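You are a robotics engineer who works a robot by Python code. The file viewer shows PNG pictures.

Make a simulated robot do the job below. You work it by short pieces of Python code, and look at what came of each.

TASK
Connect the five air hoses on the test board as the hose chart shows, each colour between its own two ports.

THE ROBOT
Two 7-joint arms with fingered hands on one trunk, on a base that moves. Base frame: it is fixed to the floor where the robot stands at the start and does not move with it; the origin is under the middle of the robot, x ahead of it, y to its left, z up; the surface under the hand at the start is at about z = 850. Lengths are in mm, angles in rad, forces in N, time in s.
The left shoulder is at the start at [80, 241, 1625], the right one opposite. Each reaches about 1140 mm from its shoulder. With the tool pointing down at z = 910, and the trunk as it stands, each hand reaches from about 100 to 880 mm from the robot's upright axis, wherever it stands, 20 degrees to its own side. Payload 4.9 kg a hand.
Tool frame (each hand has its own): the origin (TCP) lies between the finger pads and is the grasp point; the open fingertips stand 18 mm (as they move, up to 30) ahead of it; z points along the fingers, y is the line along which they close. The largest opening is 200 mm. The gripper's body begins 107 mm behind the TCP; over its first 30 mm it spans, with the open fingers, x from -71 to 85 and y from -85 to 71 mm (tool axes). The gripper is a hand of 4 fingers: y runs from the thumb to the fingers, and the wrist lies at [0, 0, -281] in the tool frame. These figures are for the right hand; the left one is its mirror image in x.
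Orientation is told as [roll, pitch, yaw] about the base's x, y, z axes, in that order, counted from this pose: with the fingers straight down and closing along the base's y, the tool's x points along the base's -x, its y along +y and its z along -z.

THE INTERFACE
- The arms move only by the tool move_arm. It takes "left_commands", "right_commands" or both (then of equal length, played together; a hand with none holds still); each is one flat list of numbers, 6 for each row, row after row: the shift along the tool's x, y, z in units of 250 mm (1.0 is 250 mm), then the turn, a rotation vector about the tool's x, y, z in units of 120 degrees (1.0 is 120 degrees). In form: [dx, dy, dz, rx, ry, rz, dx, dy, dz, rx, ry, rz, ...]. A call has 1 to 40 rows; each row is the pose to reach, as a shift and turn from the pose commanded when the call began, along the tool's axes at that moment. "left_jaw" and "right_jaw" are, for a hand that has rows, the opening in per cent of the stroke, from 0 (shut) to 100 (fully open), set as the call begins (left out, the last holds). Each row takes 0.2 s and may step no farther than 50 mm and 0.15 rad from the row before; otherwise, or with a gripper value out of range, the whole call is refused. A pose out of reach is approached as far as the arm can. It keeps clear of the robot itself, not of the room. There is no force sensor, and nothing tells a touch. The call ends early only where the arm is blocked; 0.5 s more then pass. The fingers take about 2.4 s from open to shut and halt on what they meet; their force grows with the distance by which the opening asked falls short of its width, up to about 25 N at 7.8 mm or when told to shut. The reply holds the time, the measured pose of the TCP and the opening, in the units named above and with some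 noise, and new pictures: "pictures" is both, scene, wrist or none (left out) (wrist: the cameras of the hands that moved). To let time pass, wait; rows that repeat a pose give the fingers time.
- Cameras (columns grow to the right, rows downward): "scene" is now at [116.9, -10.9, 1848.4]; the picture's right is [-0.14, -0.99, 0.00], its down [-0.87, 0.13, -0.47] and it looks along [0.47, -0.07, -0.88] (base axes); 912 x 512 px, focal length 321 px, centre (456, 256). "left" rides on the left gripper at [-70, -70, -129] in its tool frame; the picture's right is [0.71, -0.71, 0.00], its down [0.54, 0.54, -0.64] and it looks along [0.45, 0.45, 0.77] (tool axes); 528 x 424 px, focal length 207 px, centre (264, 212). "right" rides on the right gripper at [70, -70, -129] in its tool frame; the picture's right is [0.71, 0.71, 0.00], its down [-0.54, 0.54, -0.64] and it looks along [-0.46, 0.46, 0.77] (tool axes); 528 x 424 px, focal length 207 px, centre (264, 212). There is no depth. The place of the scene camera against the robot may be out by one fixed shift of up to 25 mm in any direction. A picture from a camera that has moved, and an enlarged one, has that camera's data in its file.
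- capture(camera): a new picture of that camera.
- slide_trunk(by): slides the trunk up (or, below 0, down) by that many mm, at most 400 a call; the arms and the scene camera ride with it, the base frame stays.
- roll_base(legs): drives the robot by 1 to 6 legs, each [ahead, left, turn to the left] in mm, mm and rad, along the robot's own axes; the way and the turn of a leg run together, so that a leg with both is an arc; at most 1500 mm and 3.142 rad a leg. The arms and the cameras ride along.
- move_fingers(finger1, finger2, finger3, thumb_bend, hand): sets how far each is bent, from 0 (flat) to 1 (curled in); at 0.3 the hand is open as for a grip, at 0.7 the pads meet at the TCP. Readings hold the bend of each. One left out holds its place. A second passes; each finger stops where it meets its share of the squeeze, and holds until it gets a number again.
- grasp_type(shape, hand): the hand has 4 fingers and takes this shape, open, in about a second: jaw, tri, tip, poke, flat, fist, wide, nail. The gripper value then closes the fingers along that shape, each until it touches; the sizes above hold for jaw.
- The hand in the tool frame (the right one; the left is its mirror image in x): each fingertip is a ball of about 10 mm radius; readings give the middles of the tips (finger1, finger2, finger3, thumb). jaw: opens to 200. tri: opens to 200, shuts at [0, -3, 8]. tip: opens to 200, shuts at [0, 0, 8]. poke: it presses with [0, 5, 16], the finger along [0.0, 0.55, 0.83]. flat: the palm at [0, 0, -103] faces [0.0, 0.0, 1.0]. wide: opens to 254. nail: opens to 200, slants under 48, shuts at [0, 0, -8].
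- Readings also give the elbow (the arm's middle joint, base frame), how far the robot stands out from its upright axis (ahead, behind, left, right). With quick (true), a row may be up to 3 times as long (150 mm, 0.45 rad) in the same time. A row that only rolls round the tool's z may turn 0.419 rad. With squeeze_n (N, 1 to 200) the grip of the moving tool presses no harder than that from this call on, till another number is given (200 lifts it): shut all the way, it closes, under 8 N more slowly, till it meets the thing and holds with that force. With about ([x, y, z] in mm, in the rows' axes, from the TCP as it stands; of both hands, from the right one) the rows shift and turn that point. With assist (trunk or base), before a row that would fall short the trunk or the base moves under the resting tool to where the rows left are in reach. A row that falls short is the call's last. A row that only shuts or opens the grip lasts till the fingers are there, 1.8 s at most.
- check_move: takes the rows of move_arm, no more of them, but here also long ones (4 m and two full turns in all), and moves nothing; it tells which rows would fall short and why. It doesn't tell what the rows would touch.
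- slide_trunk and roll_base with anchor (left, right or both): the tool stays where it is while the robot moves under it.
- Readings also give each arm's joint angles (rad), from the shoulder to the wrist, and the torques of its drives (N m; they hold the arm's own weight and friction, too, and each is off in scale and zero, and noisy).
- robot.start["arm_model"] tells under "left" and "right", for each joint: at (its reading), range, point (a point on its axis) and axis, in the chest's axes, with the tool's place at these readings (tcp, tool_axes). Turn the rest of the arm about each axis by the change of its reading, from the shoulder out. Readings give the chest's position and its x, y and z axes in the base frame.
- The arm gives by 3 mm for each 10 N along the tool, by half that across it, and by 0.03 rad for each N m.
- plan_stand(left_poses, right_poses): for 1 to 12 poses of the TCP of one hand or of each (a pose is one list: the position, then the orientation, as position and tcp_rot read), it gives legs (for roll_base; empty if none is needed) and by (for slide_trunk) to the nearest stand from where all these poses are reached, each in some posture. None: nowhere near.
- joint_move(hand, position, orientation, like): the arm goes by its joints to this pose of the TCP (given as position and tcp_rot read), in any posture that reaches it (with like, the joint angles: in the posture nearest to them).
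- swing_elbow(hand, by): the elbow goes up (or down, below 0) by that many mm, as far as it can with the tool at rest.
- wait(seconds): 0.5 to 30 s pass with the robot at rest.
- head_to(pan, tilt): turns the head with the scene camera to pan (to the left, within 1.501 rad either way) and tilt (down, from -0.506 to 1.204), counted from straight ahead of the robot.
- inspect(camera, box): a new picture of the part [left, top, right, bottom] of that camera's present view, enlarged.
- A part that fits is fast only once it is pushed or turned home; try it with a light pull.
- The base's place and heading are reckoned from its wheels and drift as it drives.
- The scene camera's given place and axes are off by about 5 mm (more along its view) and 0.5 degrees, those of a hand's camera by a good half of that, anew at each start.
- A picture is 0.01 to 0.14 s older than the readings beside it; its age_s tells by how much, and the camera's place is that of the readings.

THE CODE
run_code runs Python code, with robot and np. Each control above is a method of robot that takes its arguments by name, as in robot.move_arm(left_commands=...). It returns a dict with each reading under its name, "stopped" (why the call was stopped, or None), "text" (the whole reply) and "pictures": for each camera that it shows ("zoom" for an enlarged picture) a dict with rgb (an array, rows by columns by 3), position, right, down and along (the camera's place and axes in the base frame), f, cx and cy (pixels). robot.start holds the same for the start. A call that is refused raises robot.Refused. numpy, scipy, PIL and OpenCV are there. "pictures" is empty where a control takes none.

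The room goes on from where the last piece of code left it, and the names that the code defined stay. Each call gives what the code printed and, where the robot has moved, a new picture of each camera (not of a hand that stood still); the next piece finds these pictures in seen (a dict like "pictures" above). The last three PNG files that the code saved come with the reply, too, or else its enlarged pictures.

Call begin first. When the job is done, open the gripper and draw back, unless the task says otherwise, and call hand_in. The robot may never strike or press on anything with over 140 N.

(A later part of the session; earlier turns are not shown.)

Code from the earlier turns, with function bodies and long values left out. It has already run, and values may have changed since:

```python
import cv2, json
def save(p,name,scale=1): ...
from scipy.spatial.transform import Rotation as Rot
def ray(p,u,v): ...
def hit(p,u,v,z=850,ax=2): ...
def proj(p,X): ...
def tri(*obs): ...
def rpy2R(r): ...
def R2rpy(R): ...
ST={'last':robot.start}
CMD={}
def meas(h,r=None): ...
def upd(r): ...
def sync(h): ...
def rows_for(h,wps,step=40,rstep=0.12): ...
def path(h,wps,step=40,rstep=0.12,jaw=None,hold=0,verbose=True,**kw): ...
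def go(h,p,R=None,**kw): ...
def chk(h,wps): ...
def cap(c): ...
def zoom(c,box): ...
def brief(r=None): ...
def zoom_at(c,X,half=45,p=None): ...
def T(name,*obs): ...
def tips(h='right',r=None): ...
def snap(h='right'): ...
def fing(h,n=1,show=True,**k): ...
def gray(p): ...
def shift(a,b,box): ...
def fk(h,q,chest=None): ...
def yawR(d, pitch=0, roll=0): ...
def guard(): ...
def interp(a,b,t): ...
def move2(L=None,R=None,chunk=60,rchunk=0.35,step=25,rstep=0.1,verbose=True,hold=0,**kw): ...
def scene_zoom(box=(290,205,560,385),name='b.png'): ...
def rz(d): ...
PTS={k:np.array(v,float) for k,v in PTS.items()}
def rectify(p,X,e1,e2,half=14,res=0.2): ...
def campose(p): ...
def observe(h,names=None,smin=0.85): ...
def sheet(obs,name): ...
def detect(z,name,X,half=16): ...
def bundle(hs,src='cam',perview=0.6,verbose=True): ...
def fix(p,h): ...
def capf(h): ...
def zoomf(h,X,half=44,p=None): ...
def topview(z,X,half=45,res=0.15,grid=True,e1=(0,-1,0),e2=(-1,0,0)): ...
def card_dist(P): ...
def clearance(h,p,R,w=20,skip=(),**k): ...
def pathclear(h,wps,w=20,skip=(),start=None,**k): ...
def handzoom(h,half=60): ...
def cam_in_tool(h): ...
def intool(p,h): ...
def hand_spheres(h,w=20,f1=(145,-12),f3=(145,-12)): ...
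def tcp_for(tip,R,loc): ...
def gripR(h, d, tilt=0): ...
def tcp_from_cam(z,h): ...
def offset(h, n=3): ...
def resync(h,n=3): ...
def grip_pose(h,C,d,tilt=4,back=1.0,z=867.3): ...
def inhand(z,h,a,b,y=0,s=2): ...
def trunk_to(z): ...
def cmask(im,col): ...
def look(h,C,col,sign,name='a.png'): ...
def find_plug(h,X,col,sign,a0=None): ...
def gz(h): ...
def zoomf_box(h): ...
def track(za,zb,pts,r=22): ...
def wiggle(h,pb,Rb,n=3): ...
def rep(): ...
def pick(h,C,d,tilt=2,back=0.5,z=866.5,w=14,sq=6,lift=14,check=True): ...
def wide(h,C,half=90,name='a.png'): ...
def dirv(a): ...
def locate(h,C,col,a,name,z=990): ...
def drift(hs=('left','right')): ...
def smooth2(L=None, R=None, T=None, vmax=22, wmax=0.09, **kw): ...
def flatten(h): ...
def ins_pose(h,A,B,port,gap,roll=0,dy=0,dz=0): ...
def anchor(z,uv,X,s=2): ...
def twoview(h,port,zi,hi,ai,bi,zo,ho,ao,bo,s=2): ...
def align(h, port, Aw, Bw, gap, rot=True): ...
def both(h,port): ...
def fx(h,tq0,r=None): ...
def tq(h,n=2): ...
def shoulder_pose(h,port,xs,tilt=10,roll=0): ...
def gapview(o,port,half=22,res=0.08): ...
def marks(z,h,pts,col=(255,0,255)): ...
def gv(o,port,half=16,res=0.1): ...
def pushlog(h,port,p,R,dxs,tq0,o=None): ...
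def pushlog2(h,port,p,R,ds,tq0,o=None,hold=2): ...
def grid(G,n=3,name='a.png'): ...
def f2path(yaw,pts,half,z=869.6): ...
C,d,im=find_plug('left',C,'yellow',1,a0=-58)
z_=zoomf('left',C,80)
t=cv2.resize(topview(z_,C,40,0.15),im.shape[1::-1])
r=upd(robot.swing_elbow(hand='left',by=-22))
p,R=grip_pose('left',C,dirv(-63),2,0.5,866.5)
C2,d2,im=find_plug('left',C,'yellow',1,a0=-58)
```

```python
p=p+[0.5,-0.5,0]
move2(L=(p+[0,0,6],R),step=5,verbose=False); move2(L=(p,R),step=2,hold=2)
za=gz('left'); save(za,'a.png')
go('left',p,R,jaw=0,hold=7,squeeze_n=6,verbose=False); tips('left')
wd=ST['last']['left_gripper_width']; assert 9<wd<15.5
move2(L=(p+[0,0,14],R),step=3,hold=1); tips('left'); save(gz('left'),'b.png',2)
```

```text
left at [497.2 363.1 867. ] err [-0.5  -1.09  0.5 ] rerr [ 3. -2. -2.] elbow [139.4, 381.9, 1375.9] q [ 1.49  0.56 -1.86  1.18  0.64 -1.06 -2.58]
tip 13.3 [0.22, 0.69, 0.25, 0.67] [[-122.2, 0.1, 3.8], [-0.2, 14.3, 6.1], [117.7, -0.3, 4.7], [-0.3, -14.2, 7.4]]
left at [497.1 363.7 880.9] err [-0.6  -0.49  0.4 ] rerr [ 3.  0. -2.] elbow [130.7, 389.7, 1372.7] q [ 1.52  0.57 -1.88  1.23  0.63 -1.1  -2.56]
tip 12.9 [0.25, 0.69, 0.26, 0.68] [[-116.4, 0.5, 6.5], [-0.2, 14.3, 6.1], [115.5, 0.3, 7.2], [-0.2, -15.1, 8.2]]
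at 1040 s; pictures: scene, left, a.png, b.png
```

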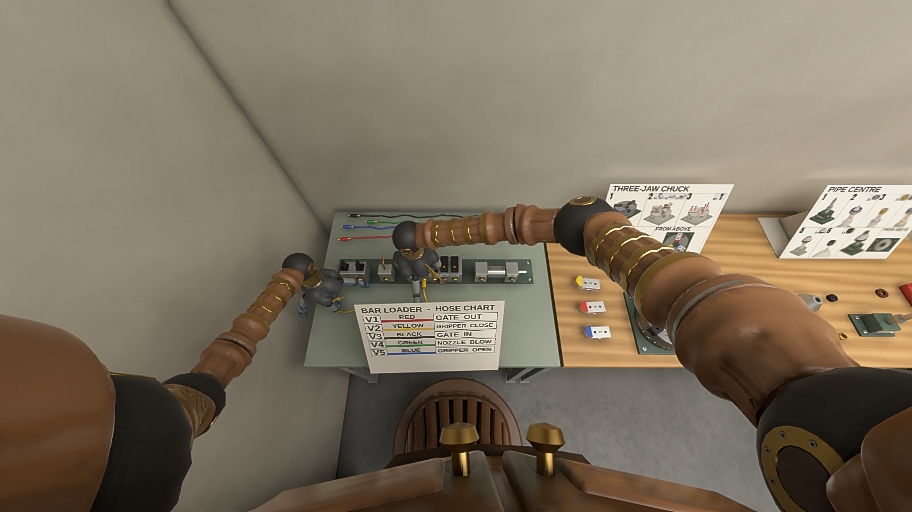

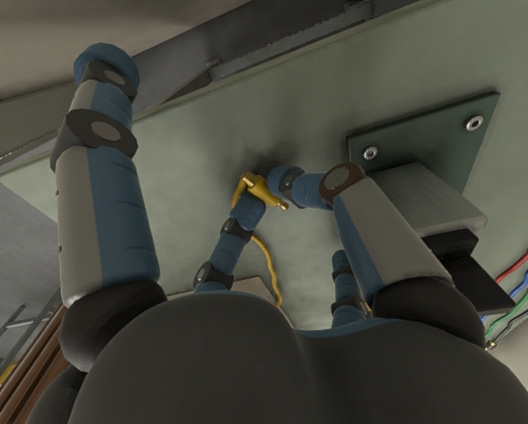

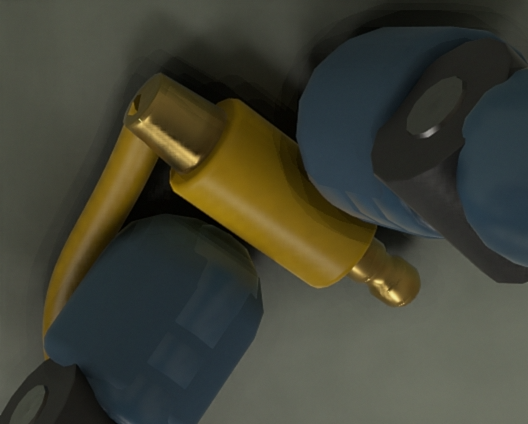

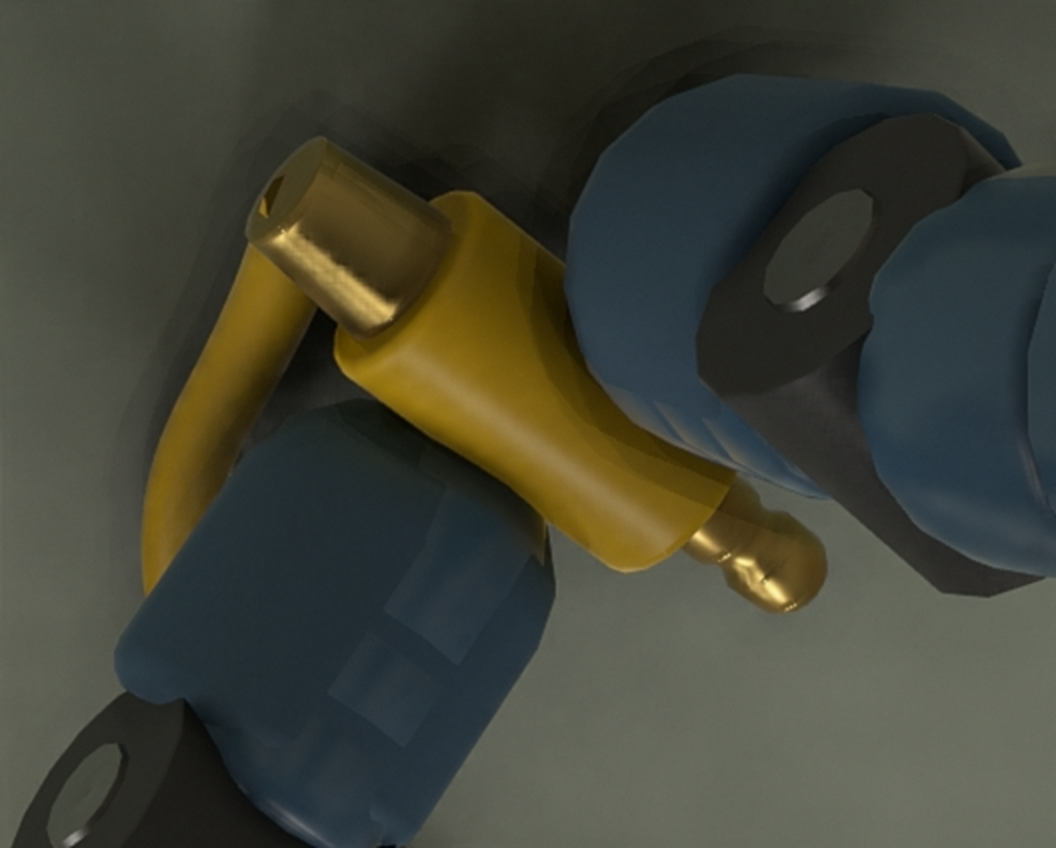

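```python
move2(L=(p+[-5,-5,128],R),chunk=33,step=12); 
move2(L=((505,335,995),yawR(-210)),rchunk=0.15,step=12,rstep=0.075); move2(L=((532,281,995),yawR(-180)),rchunk=0.18,step=12,rstep=0.075,hold=1); tips('left')
upd(robot.wait(seconds=0.5)); zi=gz('left'); save(zi,'a.png',2)
```

```text
swing [105.7, 432.0, 1400.5] -> [88.5, 388.2, 1369.9]
left at [491.8 357.7 994. ] err [-0.9  -1.49 -0.5 ] rerr [ 1. -0. -1.] elbow [89.3, 422.1, 1391.6] q [ 1.69  0.64 -1.94  1.6   0.63 -1.35 -2.48]
left at [504.1 333.7 994.7] err [-0.9 -1.3 -0.3] rerr [ 1. -3. -1.] elbow [98.2, 383.1, 1367.0] q [ 1.68  0.53 -1.87  1.6   0.5  -1.44 -1.92]
left at [530.9 278.1 994.3] err [-1.1 -2.9 -0.7] rerr [2. 0. 1.] elbow [119.2, 304.5, 1335.9] q [ 1.6   0.34 -1.71  1.57  0.33 -1.52 -1.47]
tip 12.3 [0.27, 0.68, 0.26, 0.67] [[-115.0, -0.5, 6.3], [-0.5, 15.1, 8.4], [115.5, 0.3, 7.2], [0.4, -14.2, 6.9]]
at 1051 s; pictures: scene, left, a.png
```

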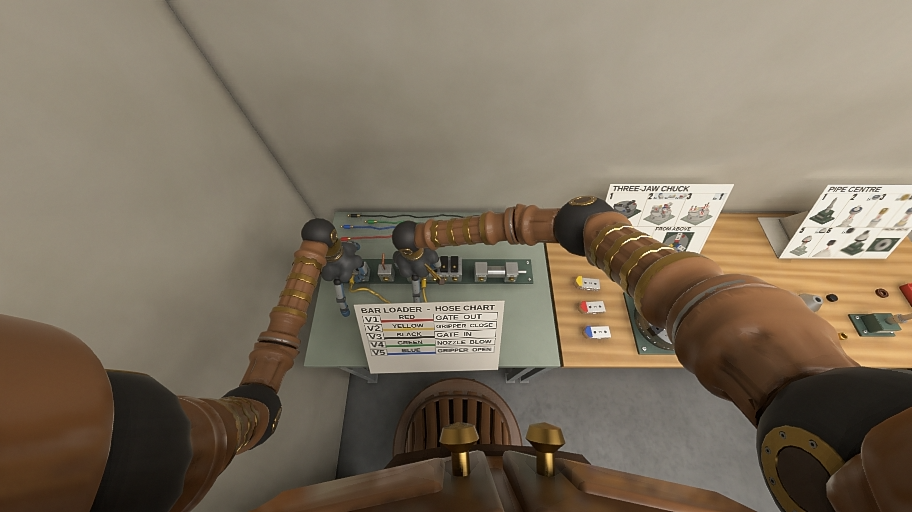

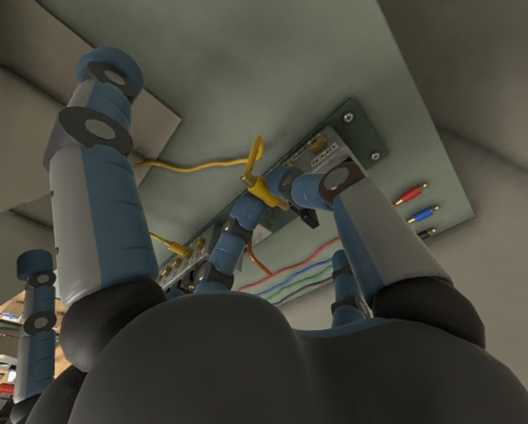

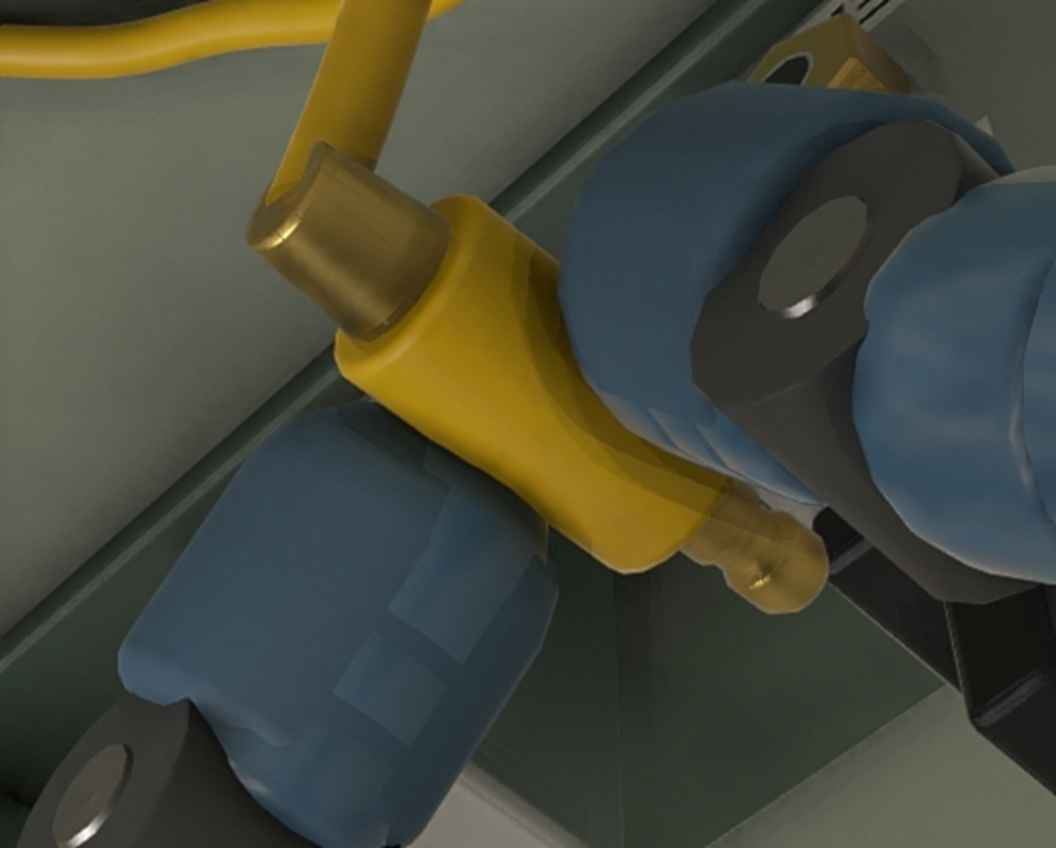

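```python
A,B=inhand(zi,'left',(775,562),(288,195))
p,R=ins_pose('left',A,B,'CLOSE',3.5); print(p,np.degrees(Rot.from_matrix(R@yawR(-180).T).as_rotvec()))
print(pathclear('left',[(p+[0,0,85],R),(p,R),(p+[14,0,0],R)],14,f1=(115,6)))
```

```text
left A [23.13  0.   13.2 ] B [-25.1    0.     8.06] len 48.5 nipple-up deg -6.1
[530.76 281.26 906.67] [ 0.   -6.08 -0.  ]
[(3.5, 'jaws', np.str_('f3')), (7.3, 'hexCLOSE', np.str_('f2')), (8.9, 'hexOPEN', np.str_('th')), (17.9, 'grip', np.str_('f2'))]
at 1051 s; pictures: none, as the robot has not moved
```

```python
pm,Rm=meas('left'); zo=zoomf('right',pm+Rm@[0,0,10],30); save(zo,'b.png',2); save(capf('right'),'c.png',2)
```

```text
at 1051 s; pictures: b.png, c.png
```

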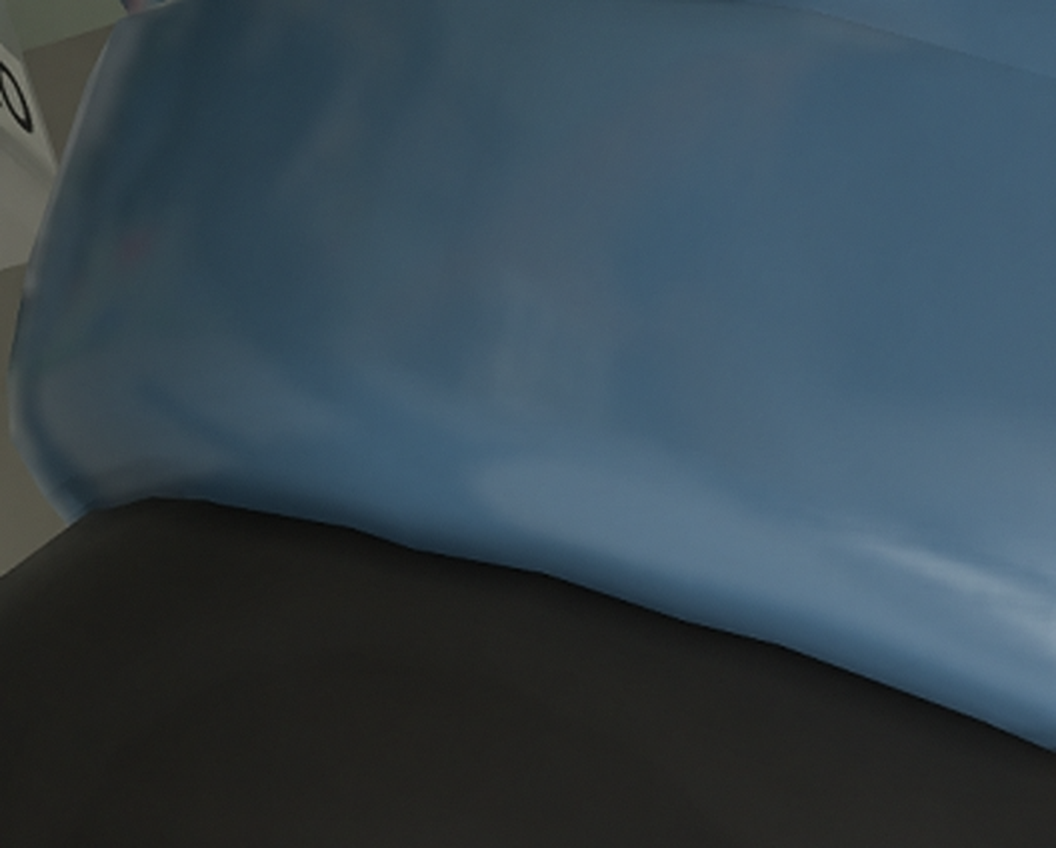

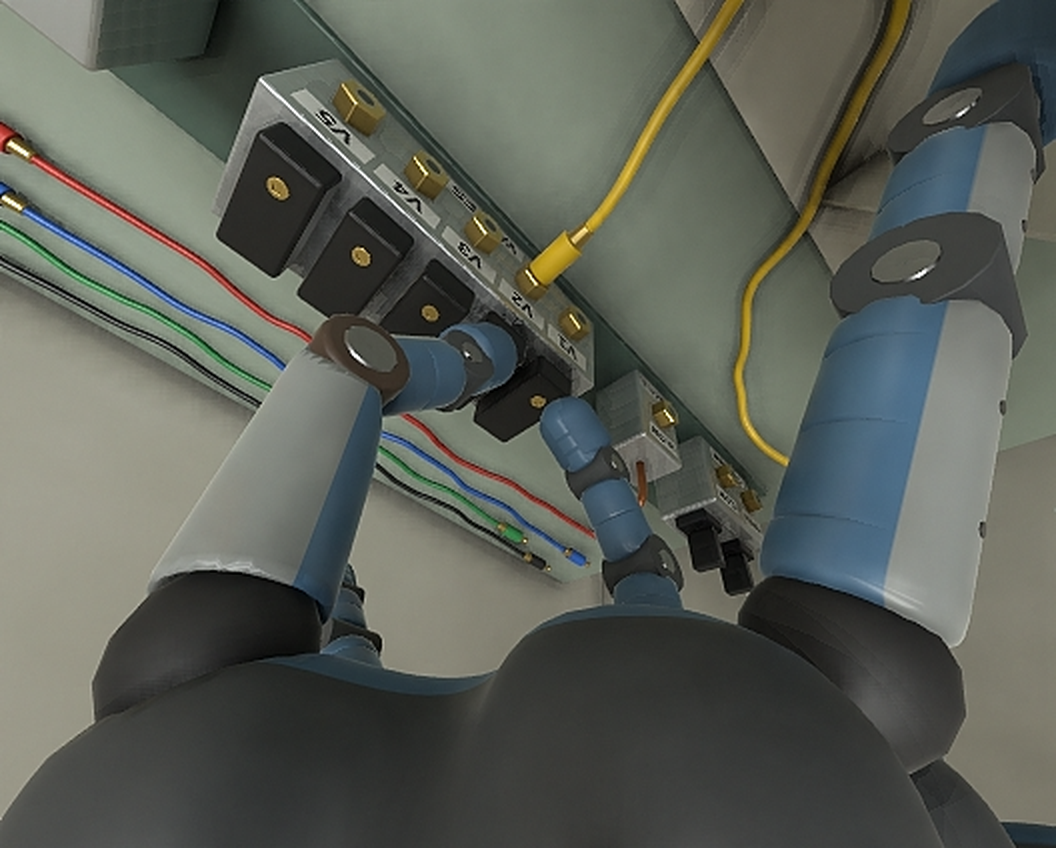

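```python
move2(R=((562,60,1000),yawR(11,pitch=-8)),verbose=False)
A2,B2=A+[0,-0.6,-1.2],B+[0,0.6,1.2]
p,R=ins_pose('left',A2,B2,'CLOSE',4.0); print(p,np.degrees(Rot.from_matrix(R@yawR(-180).T).as_rotvec()))
print(pathclear('left',[(p+[0,0,85],R),(p,R)],14,f1=(115,6)))
move2(L=(p+[0,0,85],R),verbose=False,hold=1); resync('left',2)
go('left',p+[0,0,85],R,jaw=0,hold=3,squeeze_n=20,verbose=False); flatten('left')
move2(L=(p+[0,0,15],R),step=18,verbose=False,chunk=80); move2(L=(p,R),step=5,hold=2); upd(robot.wait(seconds=0.5))
ims=[]; zi,zo=both('left','CLOSE'); save(zi,'a.png',2); save(zo,'b.png',2); tips('left')
```

```text
[530.87 281.24 906.67] [ 0.   -3.25 -1.42]
[(3.2, 'jaws', np.str_('f3')), (20.5, 'hexCLOSE', np.str_('th')), (21.0, 'hexOPEN', np.str_('th')), (28.6, 'grip', np.str_('f3'))]
fingers 101.6 [0.26, 0.69, 0.05, 0.68] [[-116.0, 0.1, 5.7], [-0.2, 12.9, 6.3], [140.9, -0.1, -9.9], [0.2, -12.7, 7.1]]
left at [530.9 282.  906. ] err [ 0.03  0.76 -0.67] rerr [ 0. -0. -1.] elbow [123.2, 296.9, 1331.9] q [ 1.56  0.33 -1.73  1.35  0.33 -1.25 -1.51]
fingers 101.6 [0.26, 0.69, 0.05, 0.68] [[-116.0, 0.1, 5.7], [-0.2, 12.9, 6.3], [140.9, -0.1, -9.9], [0.2, -12.7, 7.1]]
at 1062 s; pictures: scene, right, left, a.png, b.png
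```

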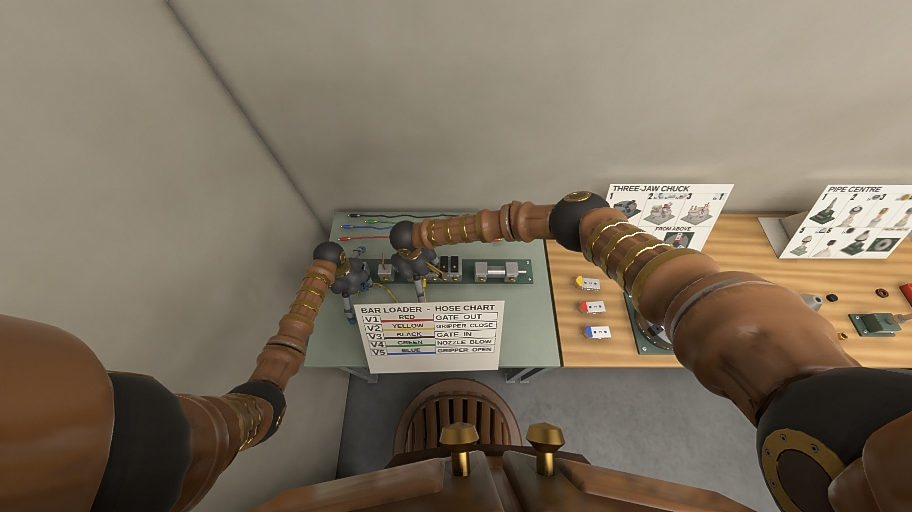

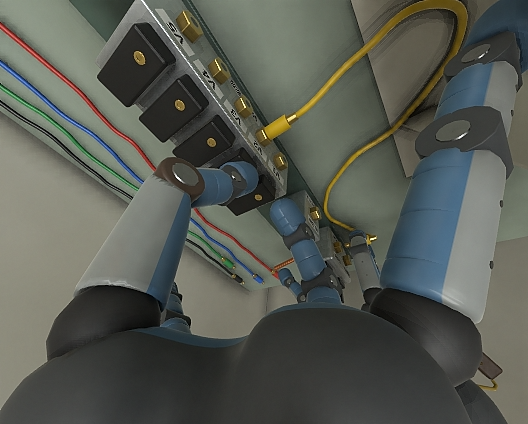

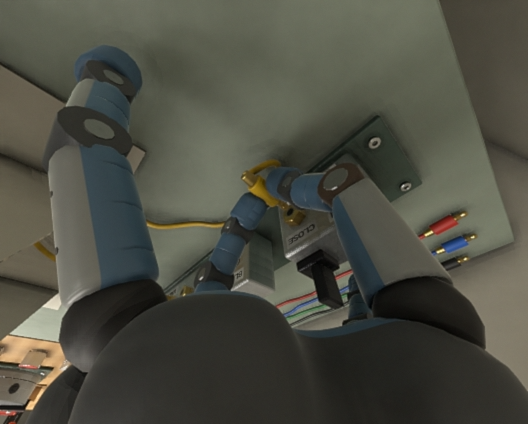

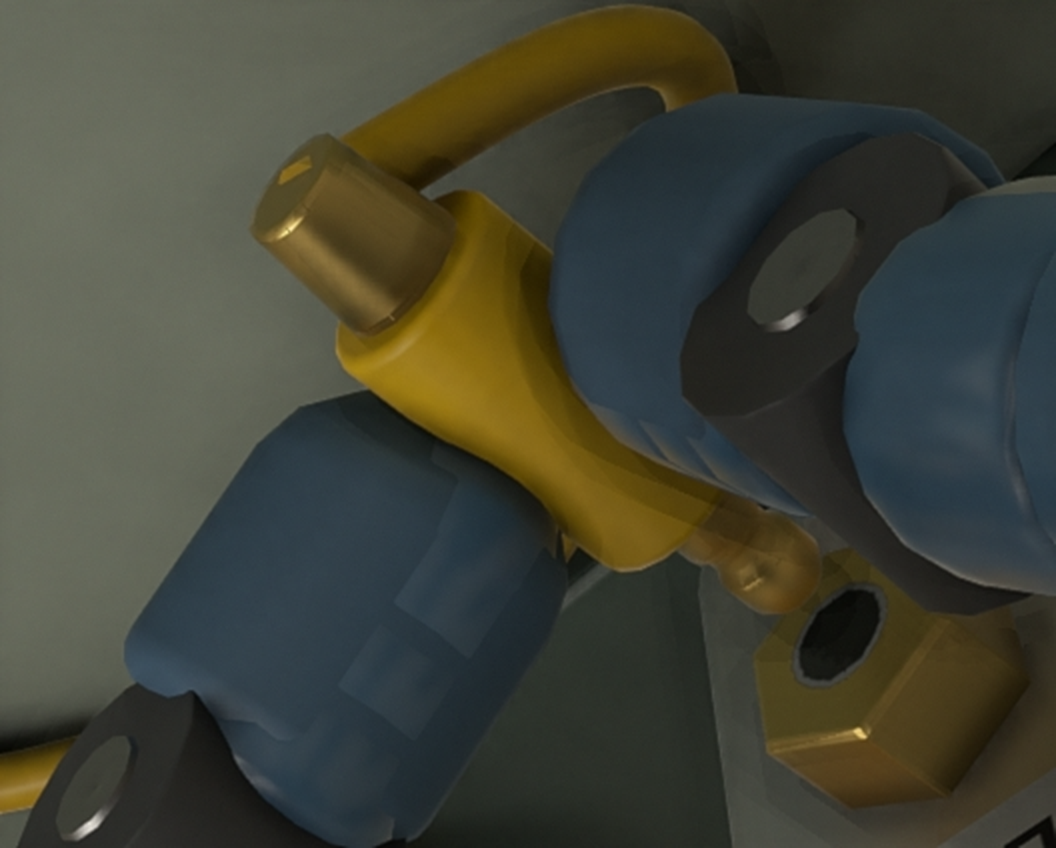

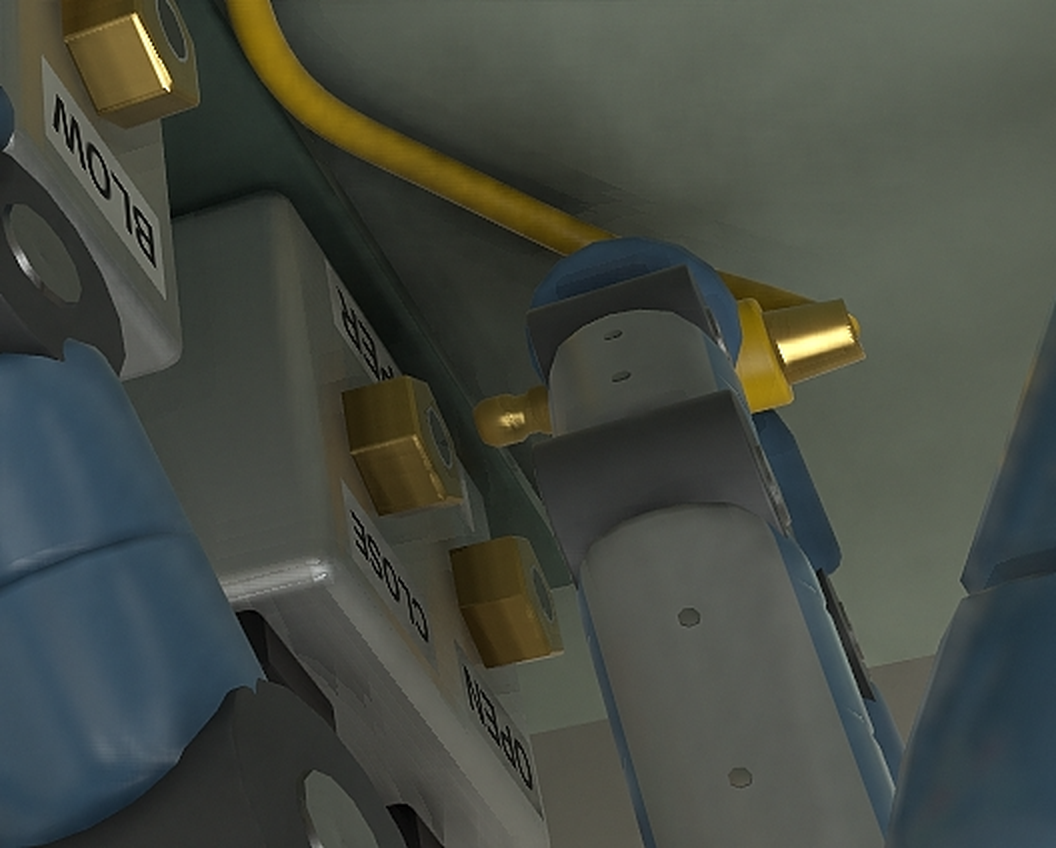

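```python
Aw,Bw=twoview('left','CLOSE',zi,(840,634),(768,562),(292,187),zo,(441,441),(498,421),(854,327))
pa,Ra=align('left','CLOSE',Aw,Bw,1.5); print(pa-CMD['left'][0],np.degrees(Rot.from_matrix(Ra@CMD['left'][1].T).as_rotvec()))
print(pathclear('left',[(pa,Ra),(pa+[12,0,0],Ra)],14,f1=(115,6)))
```

```text
A-port [-8.27  0.51 -1.37] [0.1, 0.1] B-port [-55.32   1.17  -2.09] [0.1, 0.1] len 47.1 yaw/pitch deg [-0.8   0.88]
in tool A [22.29 -0.09 12.21] B [-24.73   0.41  10.2 ]
[ 3.47 -0.84  1.72] [-0.    0.88  0.8 ]
[(3.2, 'jaws', np.str_('f3')), (5.8, 'hexCLOSE', np.str_('th')), (7.8, 'hexOPEN', np.str_('th')), (16.6, 'grip', np.str_('th'))]
at 1062 s; pictures: none, as the robot has not moved
```

```python
def servo(h,p,R,tq0,xs,lat=None,fmax=30,ky=0.5,kz=0.4,dead=1.0,pic=None,hold=2,lim=7):
    lat=np.zeros(2) if lat is None else np.array(lat,float); out=[]
    for dx in xs:
        go(h,p+[dx,lat[0],lat[1]],R,step=1.5,hold=hold,verbose=False)
        pm,Rm=meas(h); r=ST['last']; ft=np.array(r[h+'_fingertips']); F=fx(h,tq0)
        print('dx',dx,'lat',np.round(lat,1),'trav',np.round(pm-p,1),'F',np.round(F,1),'tips',ft[1],ft[3],'mid',np.round(pm+Rm@(ft[1]+ft[3])/2,1))
        if pic: out.append(pic())
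        if r['stopped'] or F[0]>fmax: break
        for i,k in ((0,ky),(1,kz)):
            if abs(F[i+1])>dead: lat[i]=np.clip(lat[i]-np.clip(k*F[i+1],-1.5,1.5),-lim,lim)
    return lat,out
move2(L=(pa,Ra),step=2,hold=2); tq0=tq('left',2)
z0=gz('left')
lat,G=servo('left',pa,Ra,tq0,[3,6,9,11,13,15],fmax=9.5,pic=lambda:np.asarray(gz('left')['rgb'])[150:,200:])
grid([np.asarray(z0['rgb'])[150:,200:]]+G,4); save(zoomf('right',PTS['CLOSE']-[12,0,0],44),'b.png',2)
```

```text
left at [535.2 280.7 908.2] err [ 0.86  0.29 -0.19] rerr [-0.  3.  0.] elbow [129.8, 299.5, 1332.7] q [ 1.51  0.33 -1.68  1.34  0.34 -1.27 -1.49]
dx 3 lat [0. 0.] trav [ 3.8  0.4 -0.8] F [ 0.3  0.  -0.2] tips [-0.2 12.9  6.3] [  0.2 -12.7   7.1] mid [538.4 280.7 900.9]
dx 6 lat [0. 0.] trav [ 6.9 -0.2 -1.3] F [ 1.7 -0.5 -0.8] tips [-1.1 13.4  7.3] [  0.2 -12.7   7.1] mid [541.  279.9 899.9]
dx 9 lat [0. 0.] trav [ 9.   0.8 -0.6] F [ 4.9 -1.3 -1.1] tips [-1.8 13.3  7.5] [  0.3 -13.7   7.2] mid [542.8 281.4 900.4]
dx 11 lat [0.6 0.4] trav [ 9.8  2.1 -0.4] F [ 6.4 -0.9 -0.5] tips [-1.8 13.3  7.5] [  0.3 -13.7   7.2] mid [543.6 282.7 900.6]
dx 13 lat [0.6 0.4] trav [11.3  2.   0.5] F [ 6.5 -0.7 -0.5] tips [-4.  13.5  6.8] [  0.3 -13.7   7.2] mid [544.  282.5 901.8]
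dx 15 lat [0.6 0.4] trav [13.5  1.5 -1. ] F [ 8.6 -1.  -1.2] tips [-3.6 12.3  6.2] [  0.  -12.9   6.7] mid [546.2 282.2 900.9]
at 1069 s; pictures: scene, left, a.png, b.png
```

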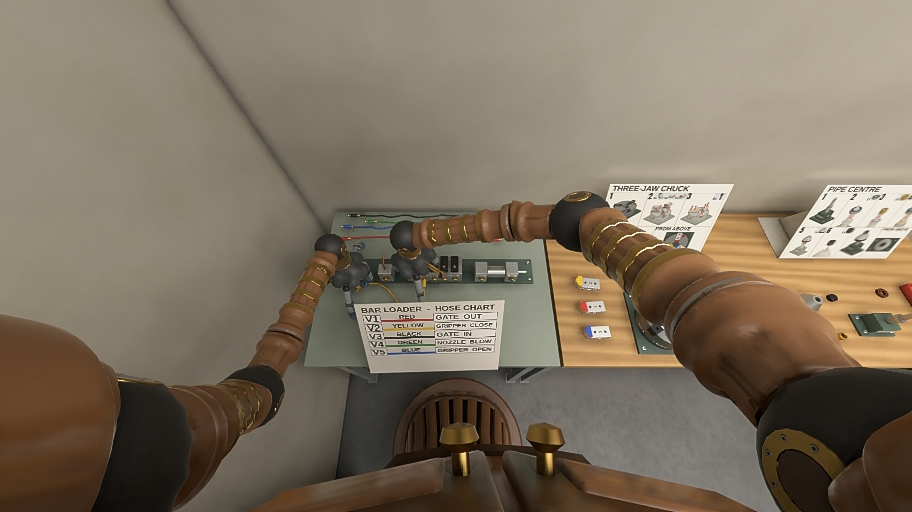

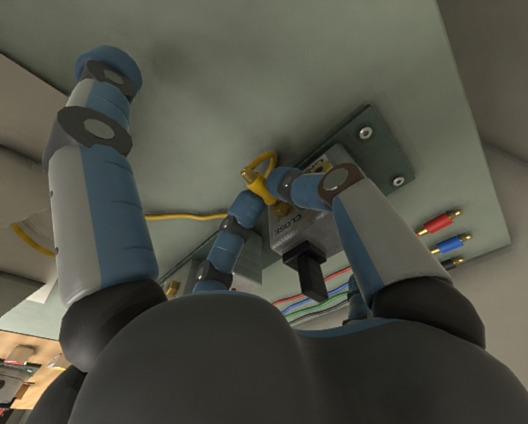

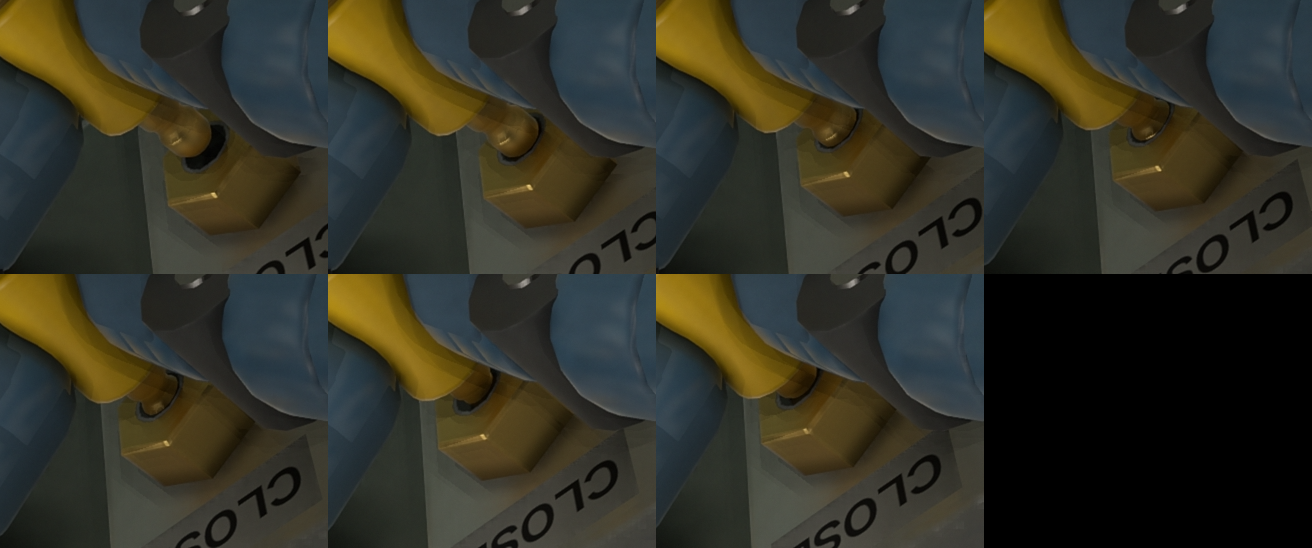

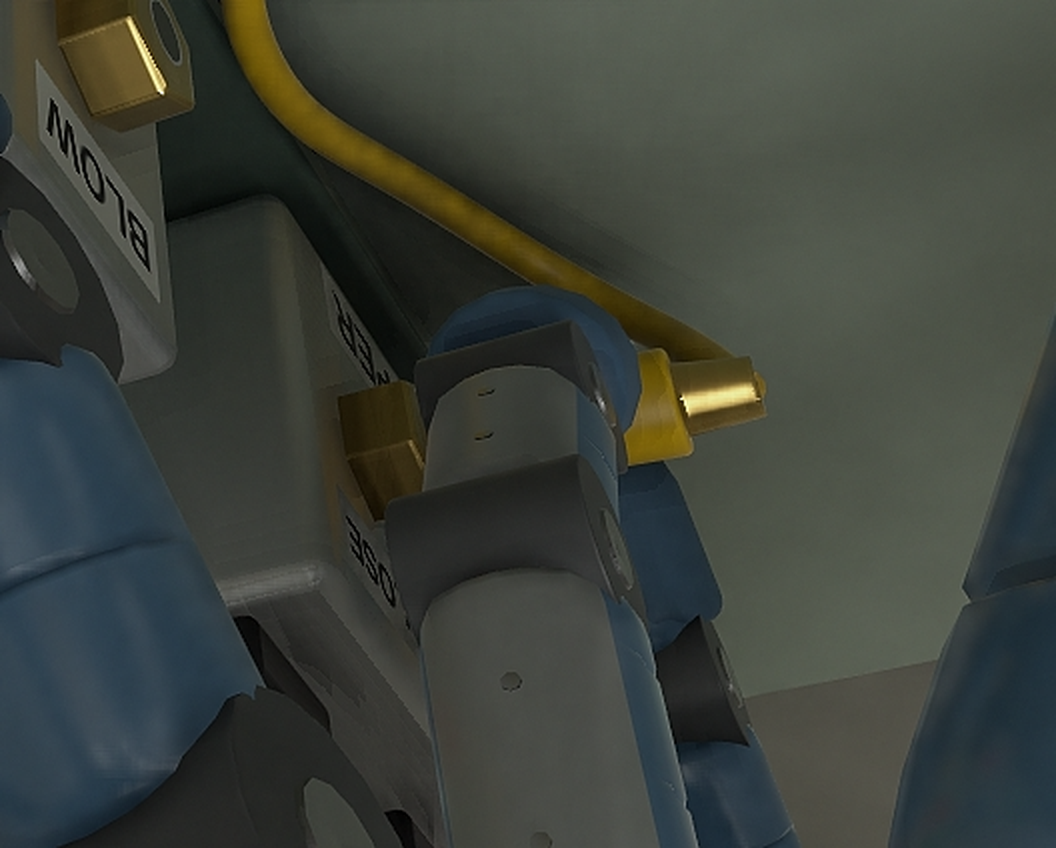

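```python
lat,G=servo('left',pa,Ra,tq0,[17,19,21,23],lat=(-0.4,0.4),fmax=15,dead=2.0,pic=lambda:np.asarray(gz('left')['rgb']))
grid(G,2); save(zoomf('right',PTS['CLOSE']-[12,0,0],44),'b.png',2)
```

```text
dx 17 lat [-0.4  0.4] trav [14.2  2.1 -0.3] F [10.2 -2.  -1.2] tips [-5.1 12.3  5.9] [  0.  -12.9   6.7] mid [546.2 282.8 901.7]
dx 19 lat [-0.4  0.4] trav [17.2  1.9  1. ] F [ 8.3 -1.4 -4.9] tips [-4.7  9.   4.9] [  0.  -11.6   5.5] mid [549.3 283.6 904.1]
dx 21 lat [-0.4  1.9] trav [19.7  1.   2.6] F [ 8.2  0.3 -5.7] tips [-4.7  9.   4.9] [-0.7 -8.1  4. ] mid [551.5 281.  906.5]
dx 23 lat [-0.4  3.4] trav [23.  -0.3  4.4] F [ 8.2  1.7 -2.7] tips [-4.8  7.9  4. ] [-0.7 -8.1  4. ] mid [554.7 280.2 908.7]
at 1073 s; pictures: scene, left, a.png, b.png
```

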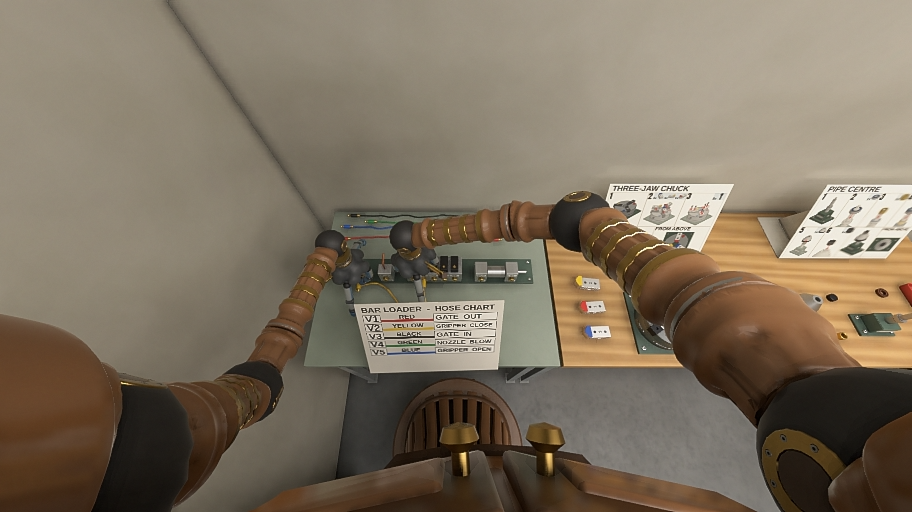

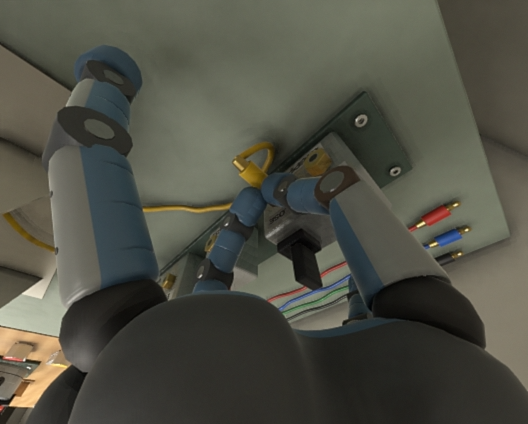

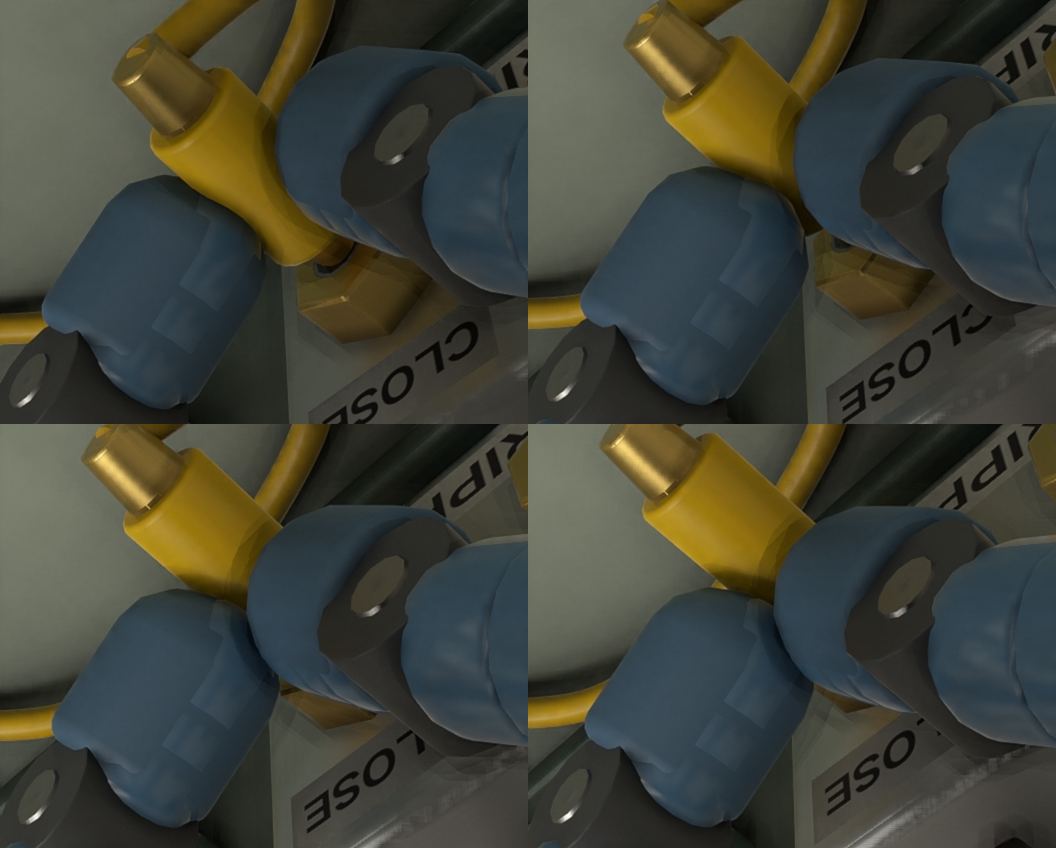

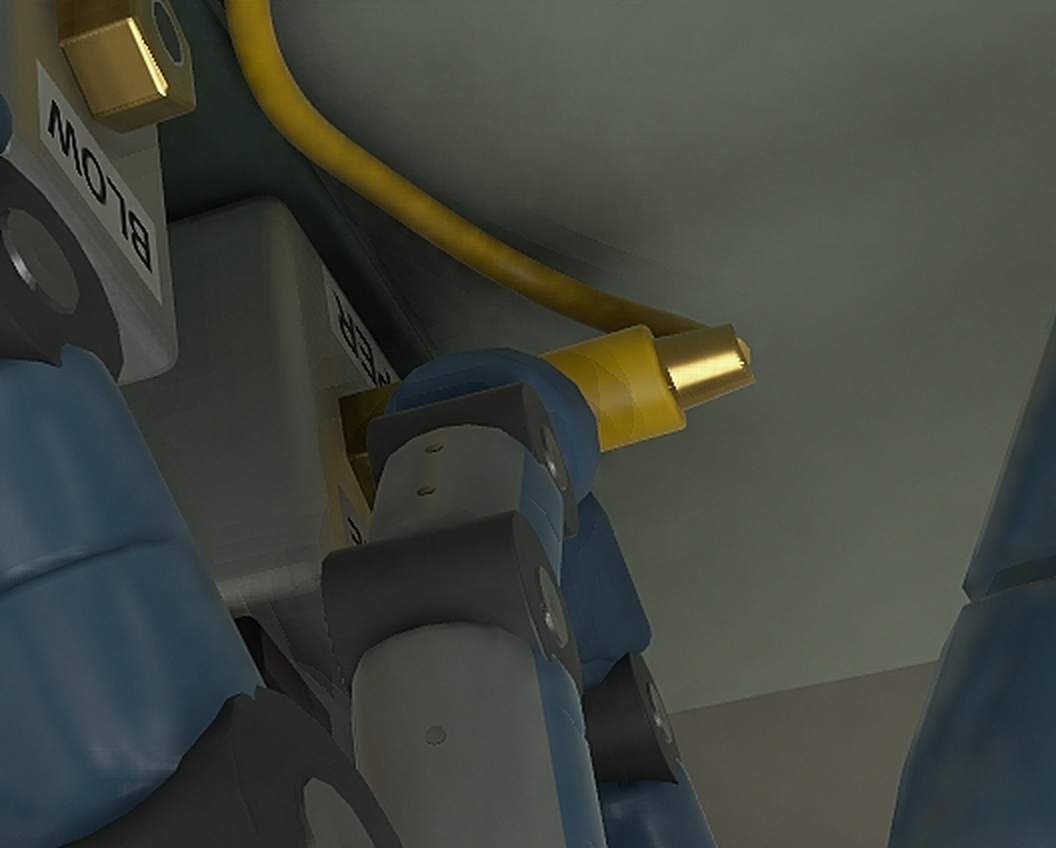

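```python
p,R=CMD['left']
path('left',[(p+[-1.5,0,0.5],R),(p+[-3,0,1],R),(p+[-4,0,1.5],R),(p+[-4,0,2],R),(p+[-4,0,3],R),(p+[-6,0,25],R)],step=8,jaw=11,squeeze_n=30,verbose=False)
move2(L=((562,276,995),yawR(-180,pitch=-10)),hold=2); upd(robot.wait(seconds=0.6))
def plugpose(port,name='c.png'):
    X=PTS[port]-[15,0,0]; zl=zoomf('left',X,44); zr=zoomf('right',X,44)
    save(dict(rgb=np.hstack([topview(zl,X,32,0.1),topview(zr,X,32,0.1)])),name); print(zl['position']-X,zr['position']-X)
plugpose('CLOSE')
for t in (10,12,15,18):
    p,R=shoulder_pose('left','CLOSE',522,t); print(t,pathclear('left',[(p,R),(p+[8,0,0],R)],22,start=(p+[0,0,40],R)))
```

```text
left at [563.2 275.8 995. ] err [ 1.2 -0.2  0. ] rerr [-0. -1. -3.] elbow [101.0, 307.1, 1333.4] q [ 1.7   0.35 -1.83  1.6   0.32 -1.34 -1.45]
[-77.51  62.88 217.96] [ -58.24 -301.92  223.87]
10 [(-1.8, 'jaws', np.str_('f3')), (23.3, 'hexOPEN', np.str_('th')), (23.4, 'hexCLOSE', np.str_('f2')), (26.3, 'grip', np.str_('f3'))]
12 [(-1.1, 'jaws', np.str_('f3')), (23.4, 'hexCLOSE', np.str_('f2')), (23.6, 'hexOPEN', np.str_('th')), (25.4, 'table', np.str_('f1'))]
15 [(1.1, 'jaws', np.str_('f3')), (17.8, 'table', np.str_('f1')), (23.5, 'hexCLOSE', np.str_('f2')), (24.0, 'hexOPEN', np.str_('th'))]
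18 [(3.7, 'jaws', np.str_('f3')), (10.2, 'table', np.str_('f1')), (23.5, 'hexCLOSE', np.str_('f2')), (24.2, 'hexOPEN', np.str_('th'))]
at 1077 s; pictures: scene, left, c.png
```

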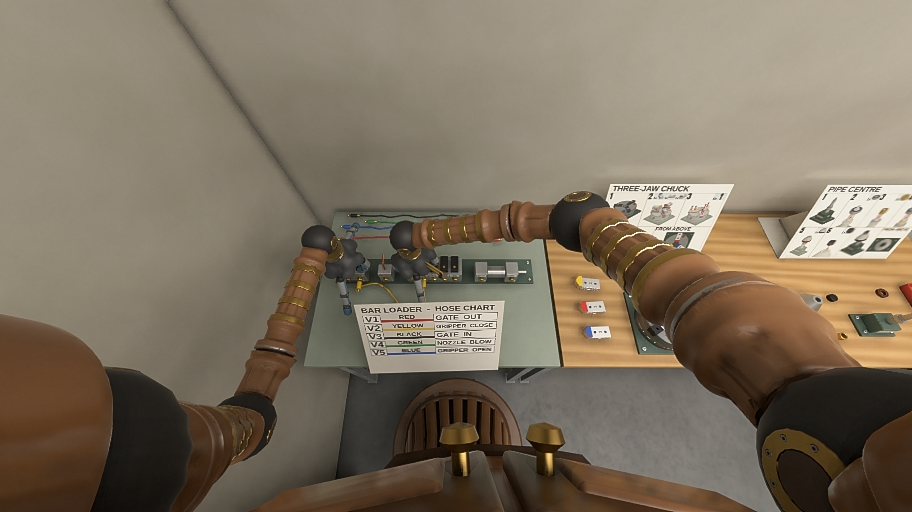

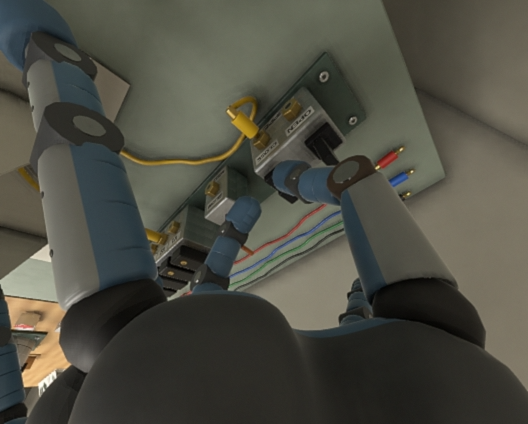

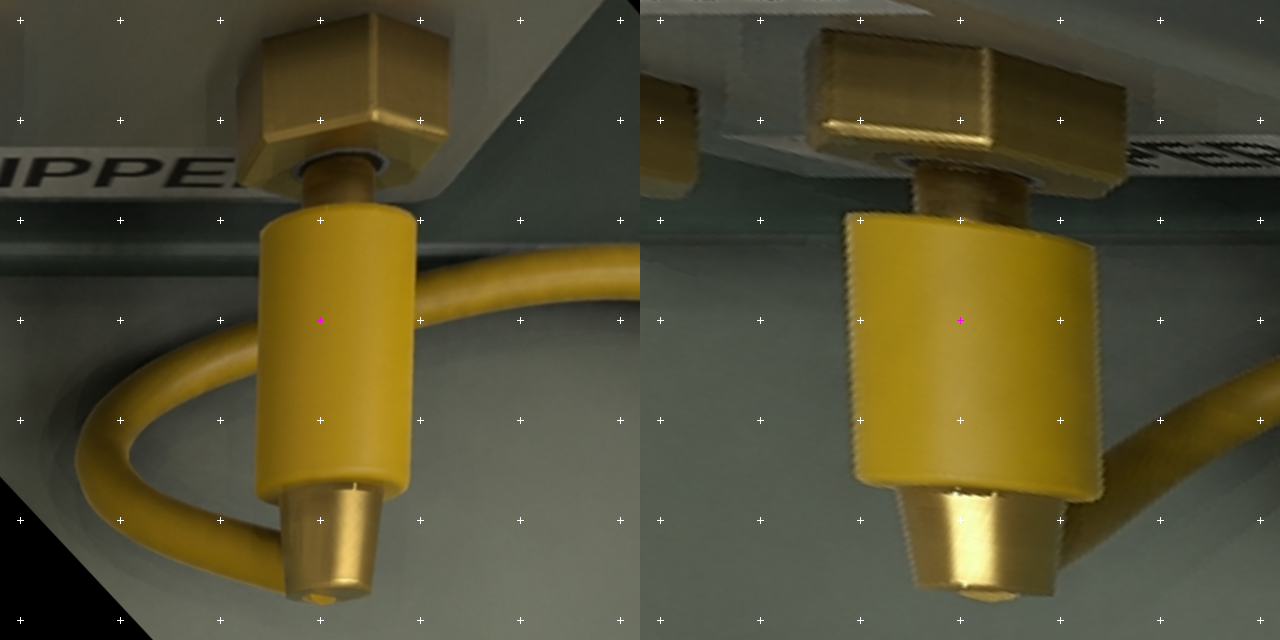

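```python
p,R=shoulder_pose('left','CLOSE',521.5,17); p=p+[0,-0.3,-0.5]
move2(L=(p+[0,0,50],R),verbose=False); move2(L=(p+[0,0,20],R),hold=2,verbose=False); resync('left',3)
move2(L=(p,R),step=5,hold=2); tq0=tq('left',2); tips('left')
zi=gz('left'); ft=np.array(ST['last']['left_fingertips']); pm,Rm=meas('left')
save(dict(rgb=marks(zi,'left',[(ft[1]+ft[3])/2,Rm.T@(PTS['CLOSE']-pm),Rm.T@(PTS['CLOSE']-[42.3,0,0]-pm)])),'a.png',2); save(zoomf('right',PTS['CLOSE']-[12,0,0],44),'b.png',2)
```

```text
left at [519.5 282.4 901.1] err [ 0.49  1.44 -2.53] rerr [5. 1. 1.] elbow [101.6, 407.1, 1382.9] q [ 1.62  0.63 -2.21  1.47  0.38 -0.86 -1.05]
tip 21.7 [0.0, 0.66, 0.0, 0.66] [[-146.0, -0.4, -13.2], [0.6, 20.2, 7.5], [145.4, 0.3, -13.2], [-0.1, -21.2, 8.3]]
at 1083 s; pictures: scene, left, a.png, b.png
```

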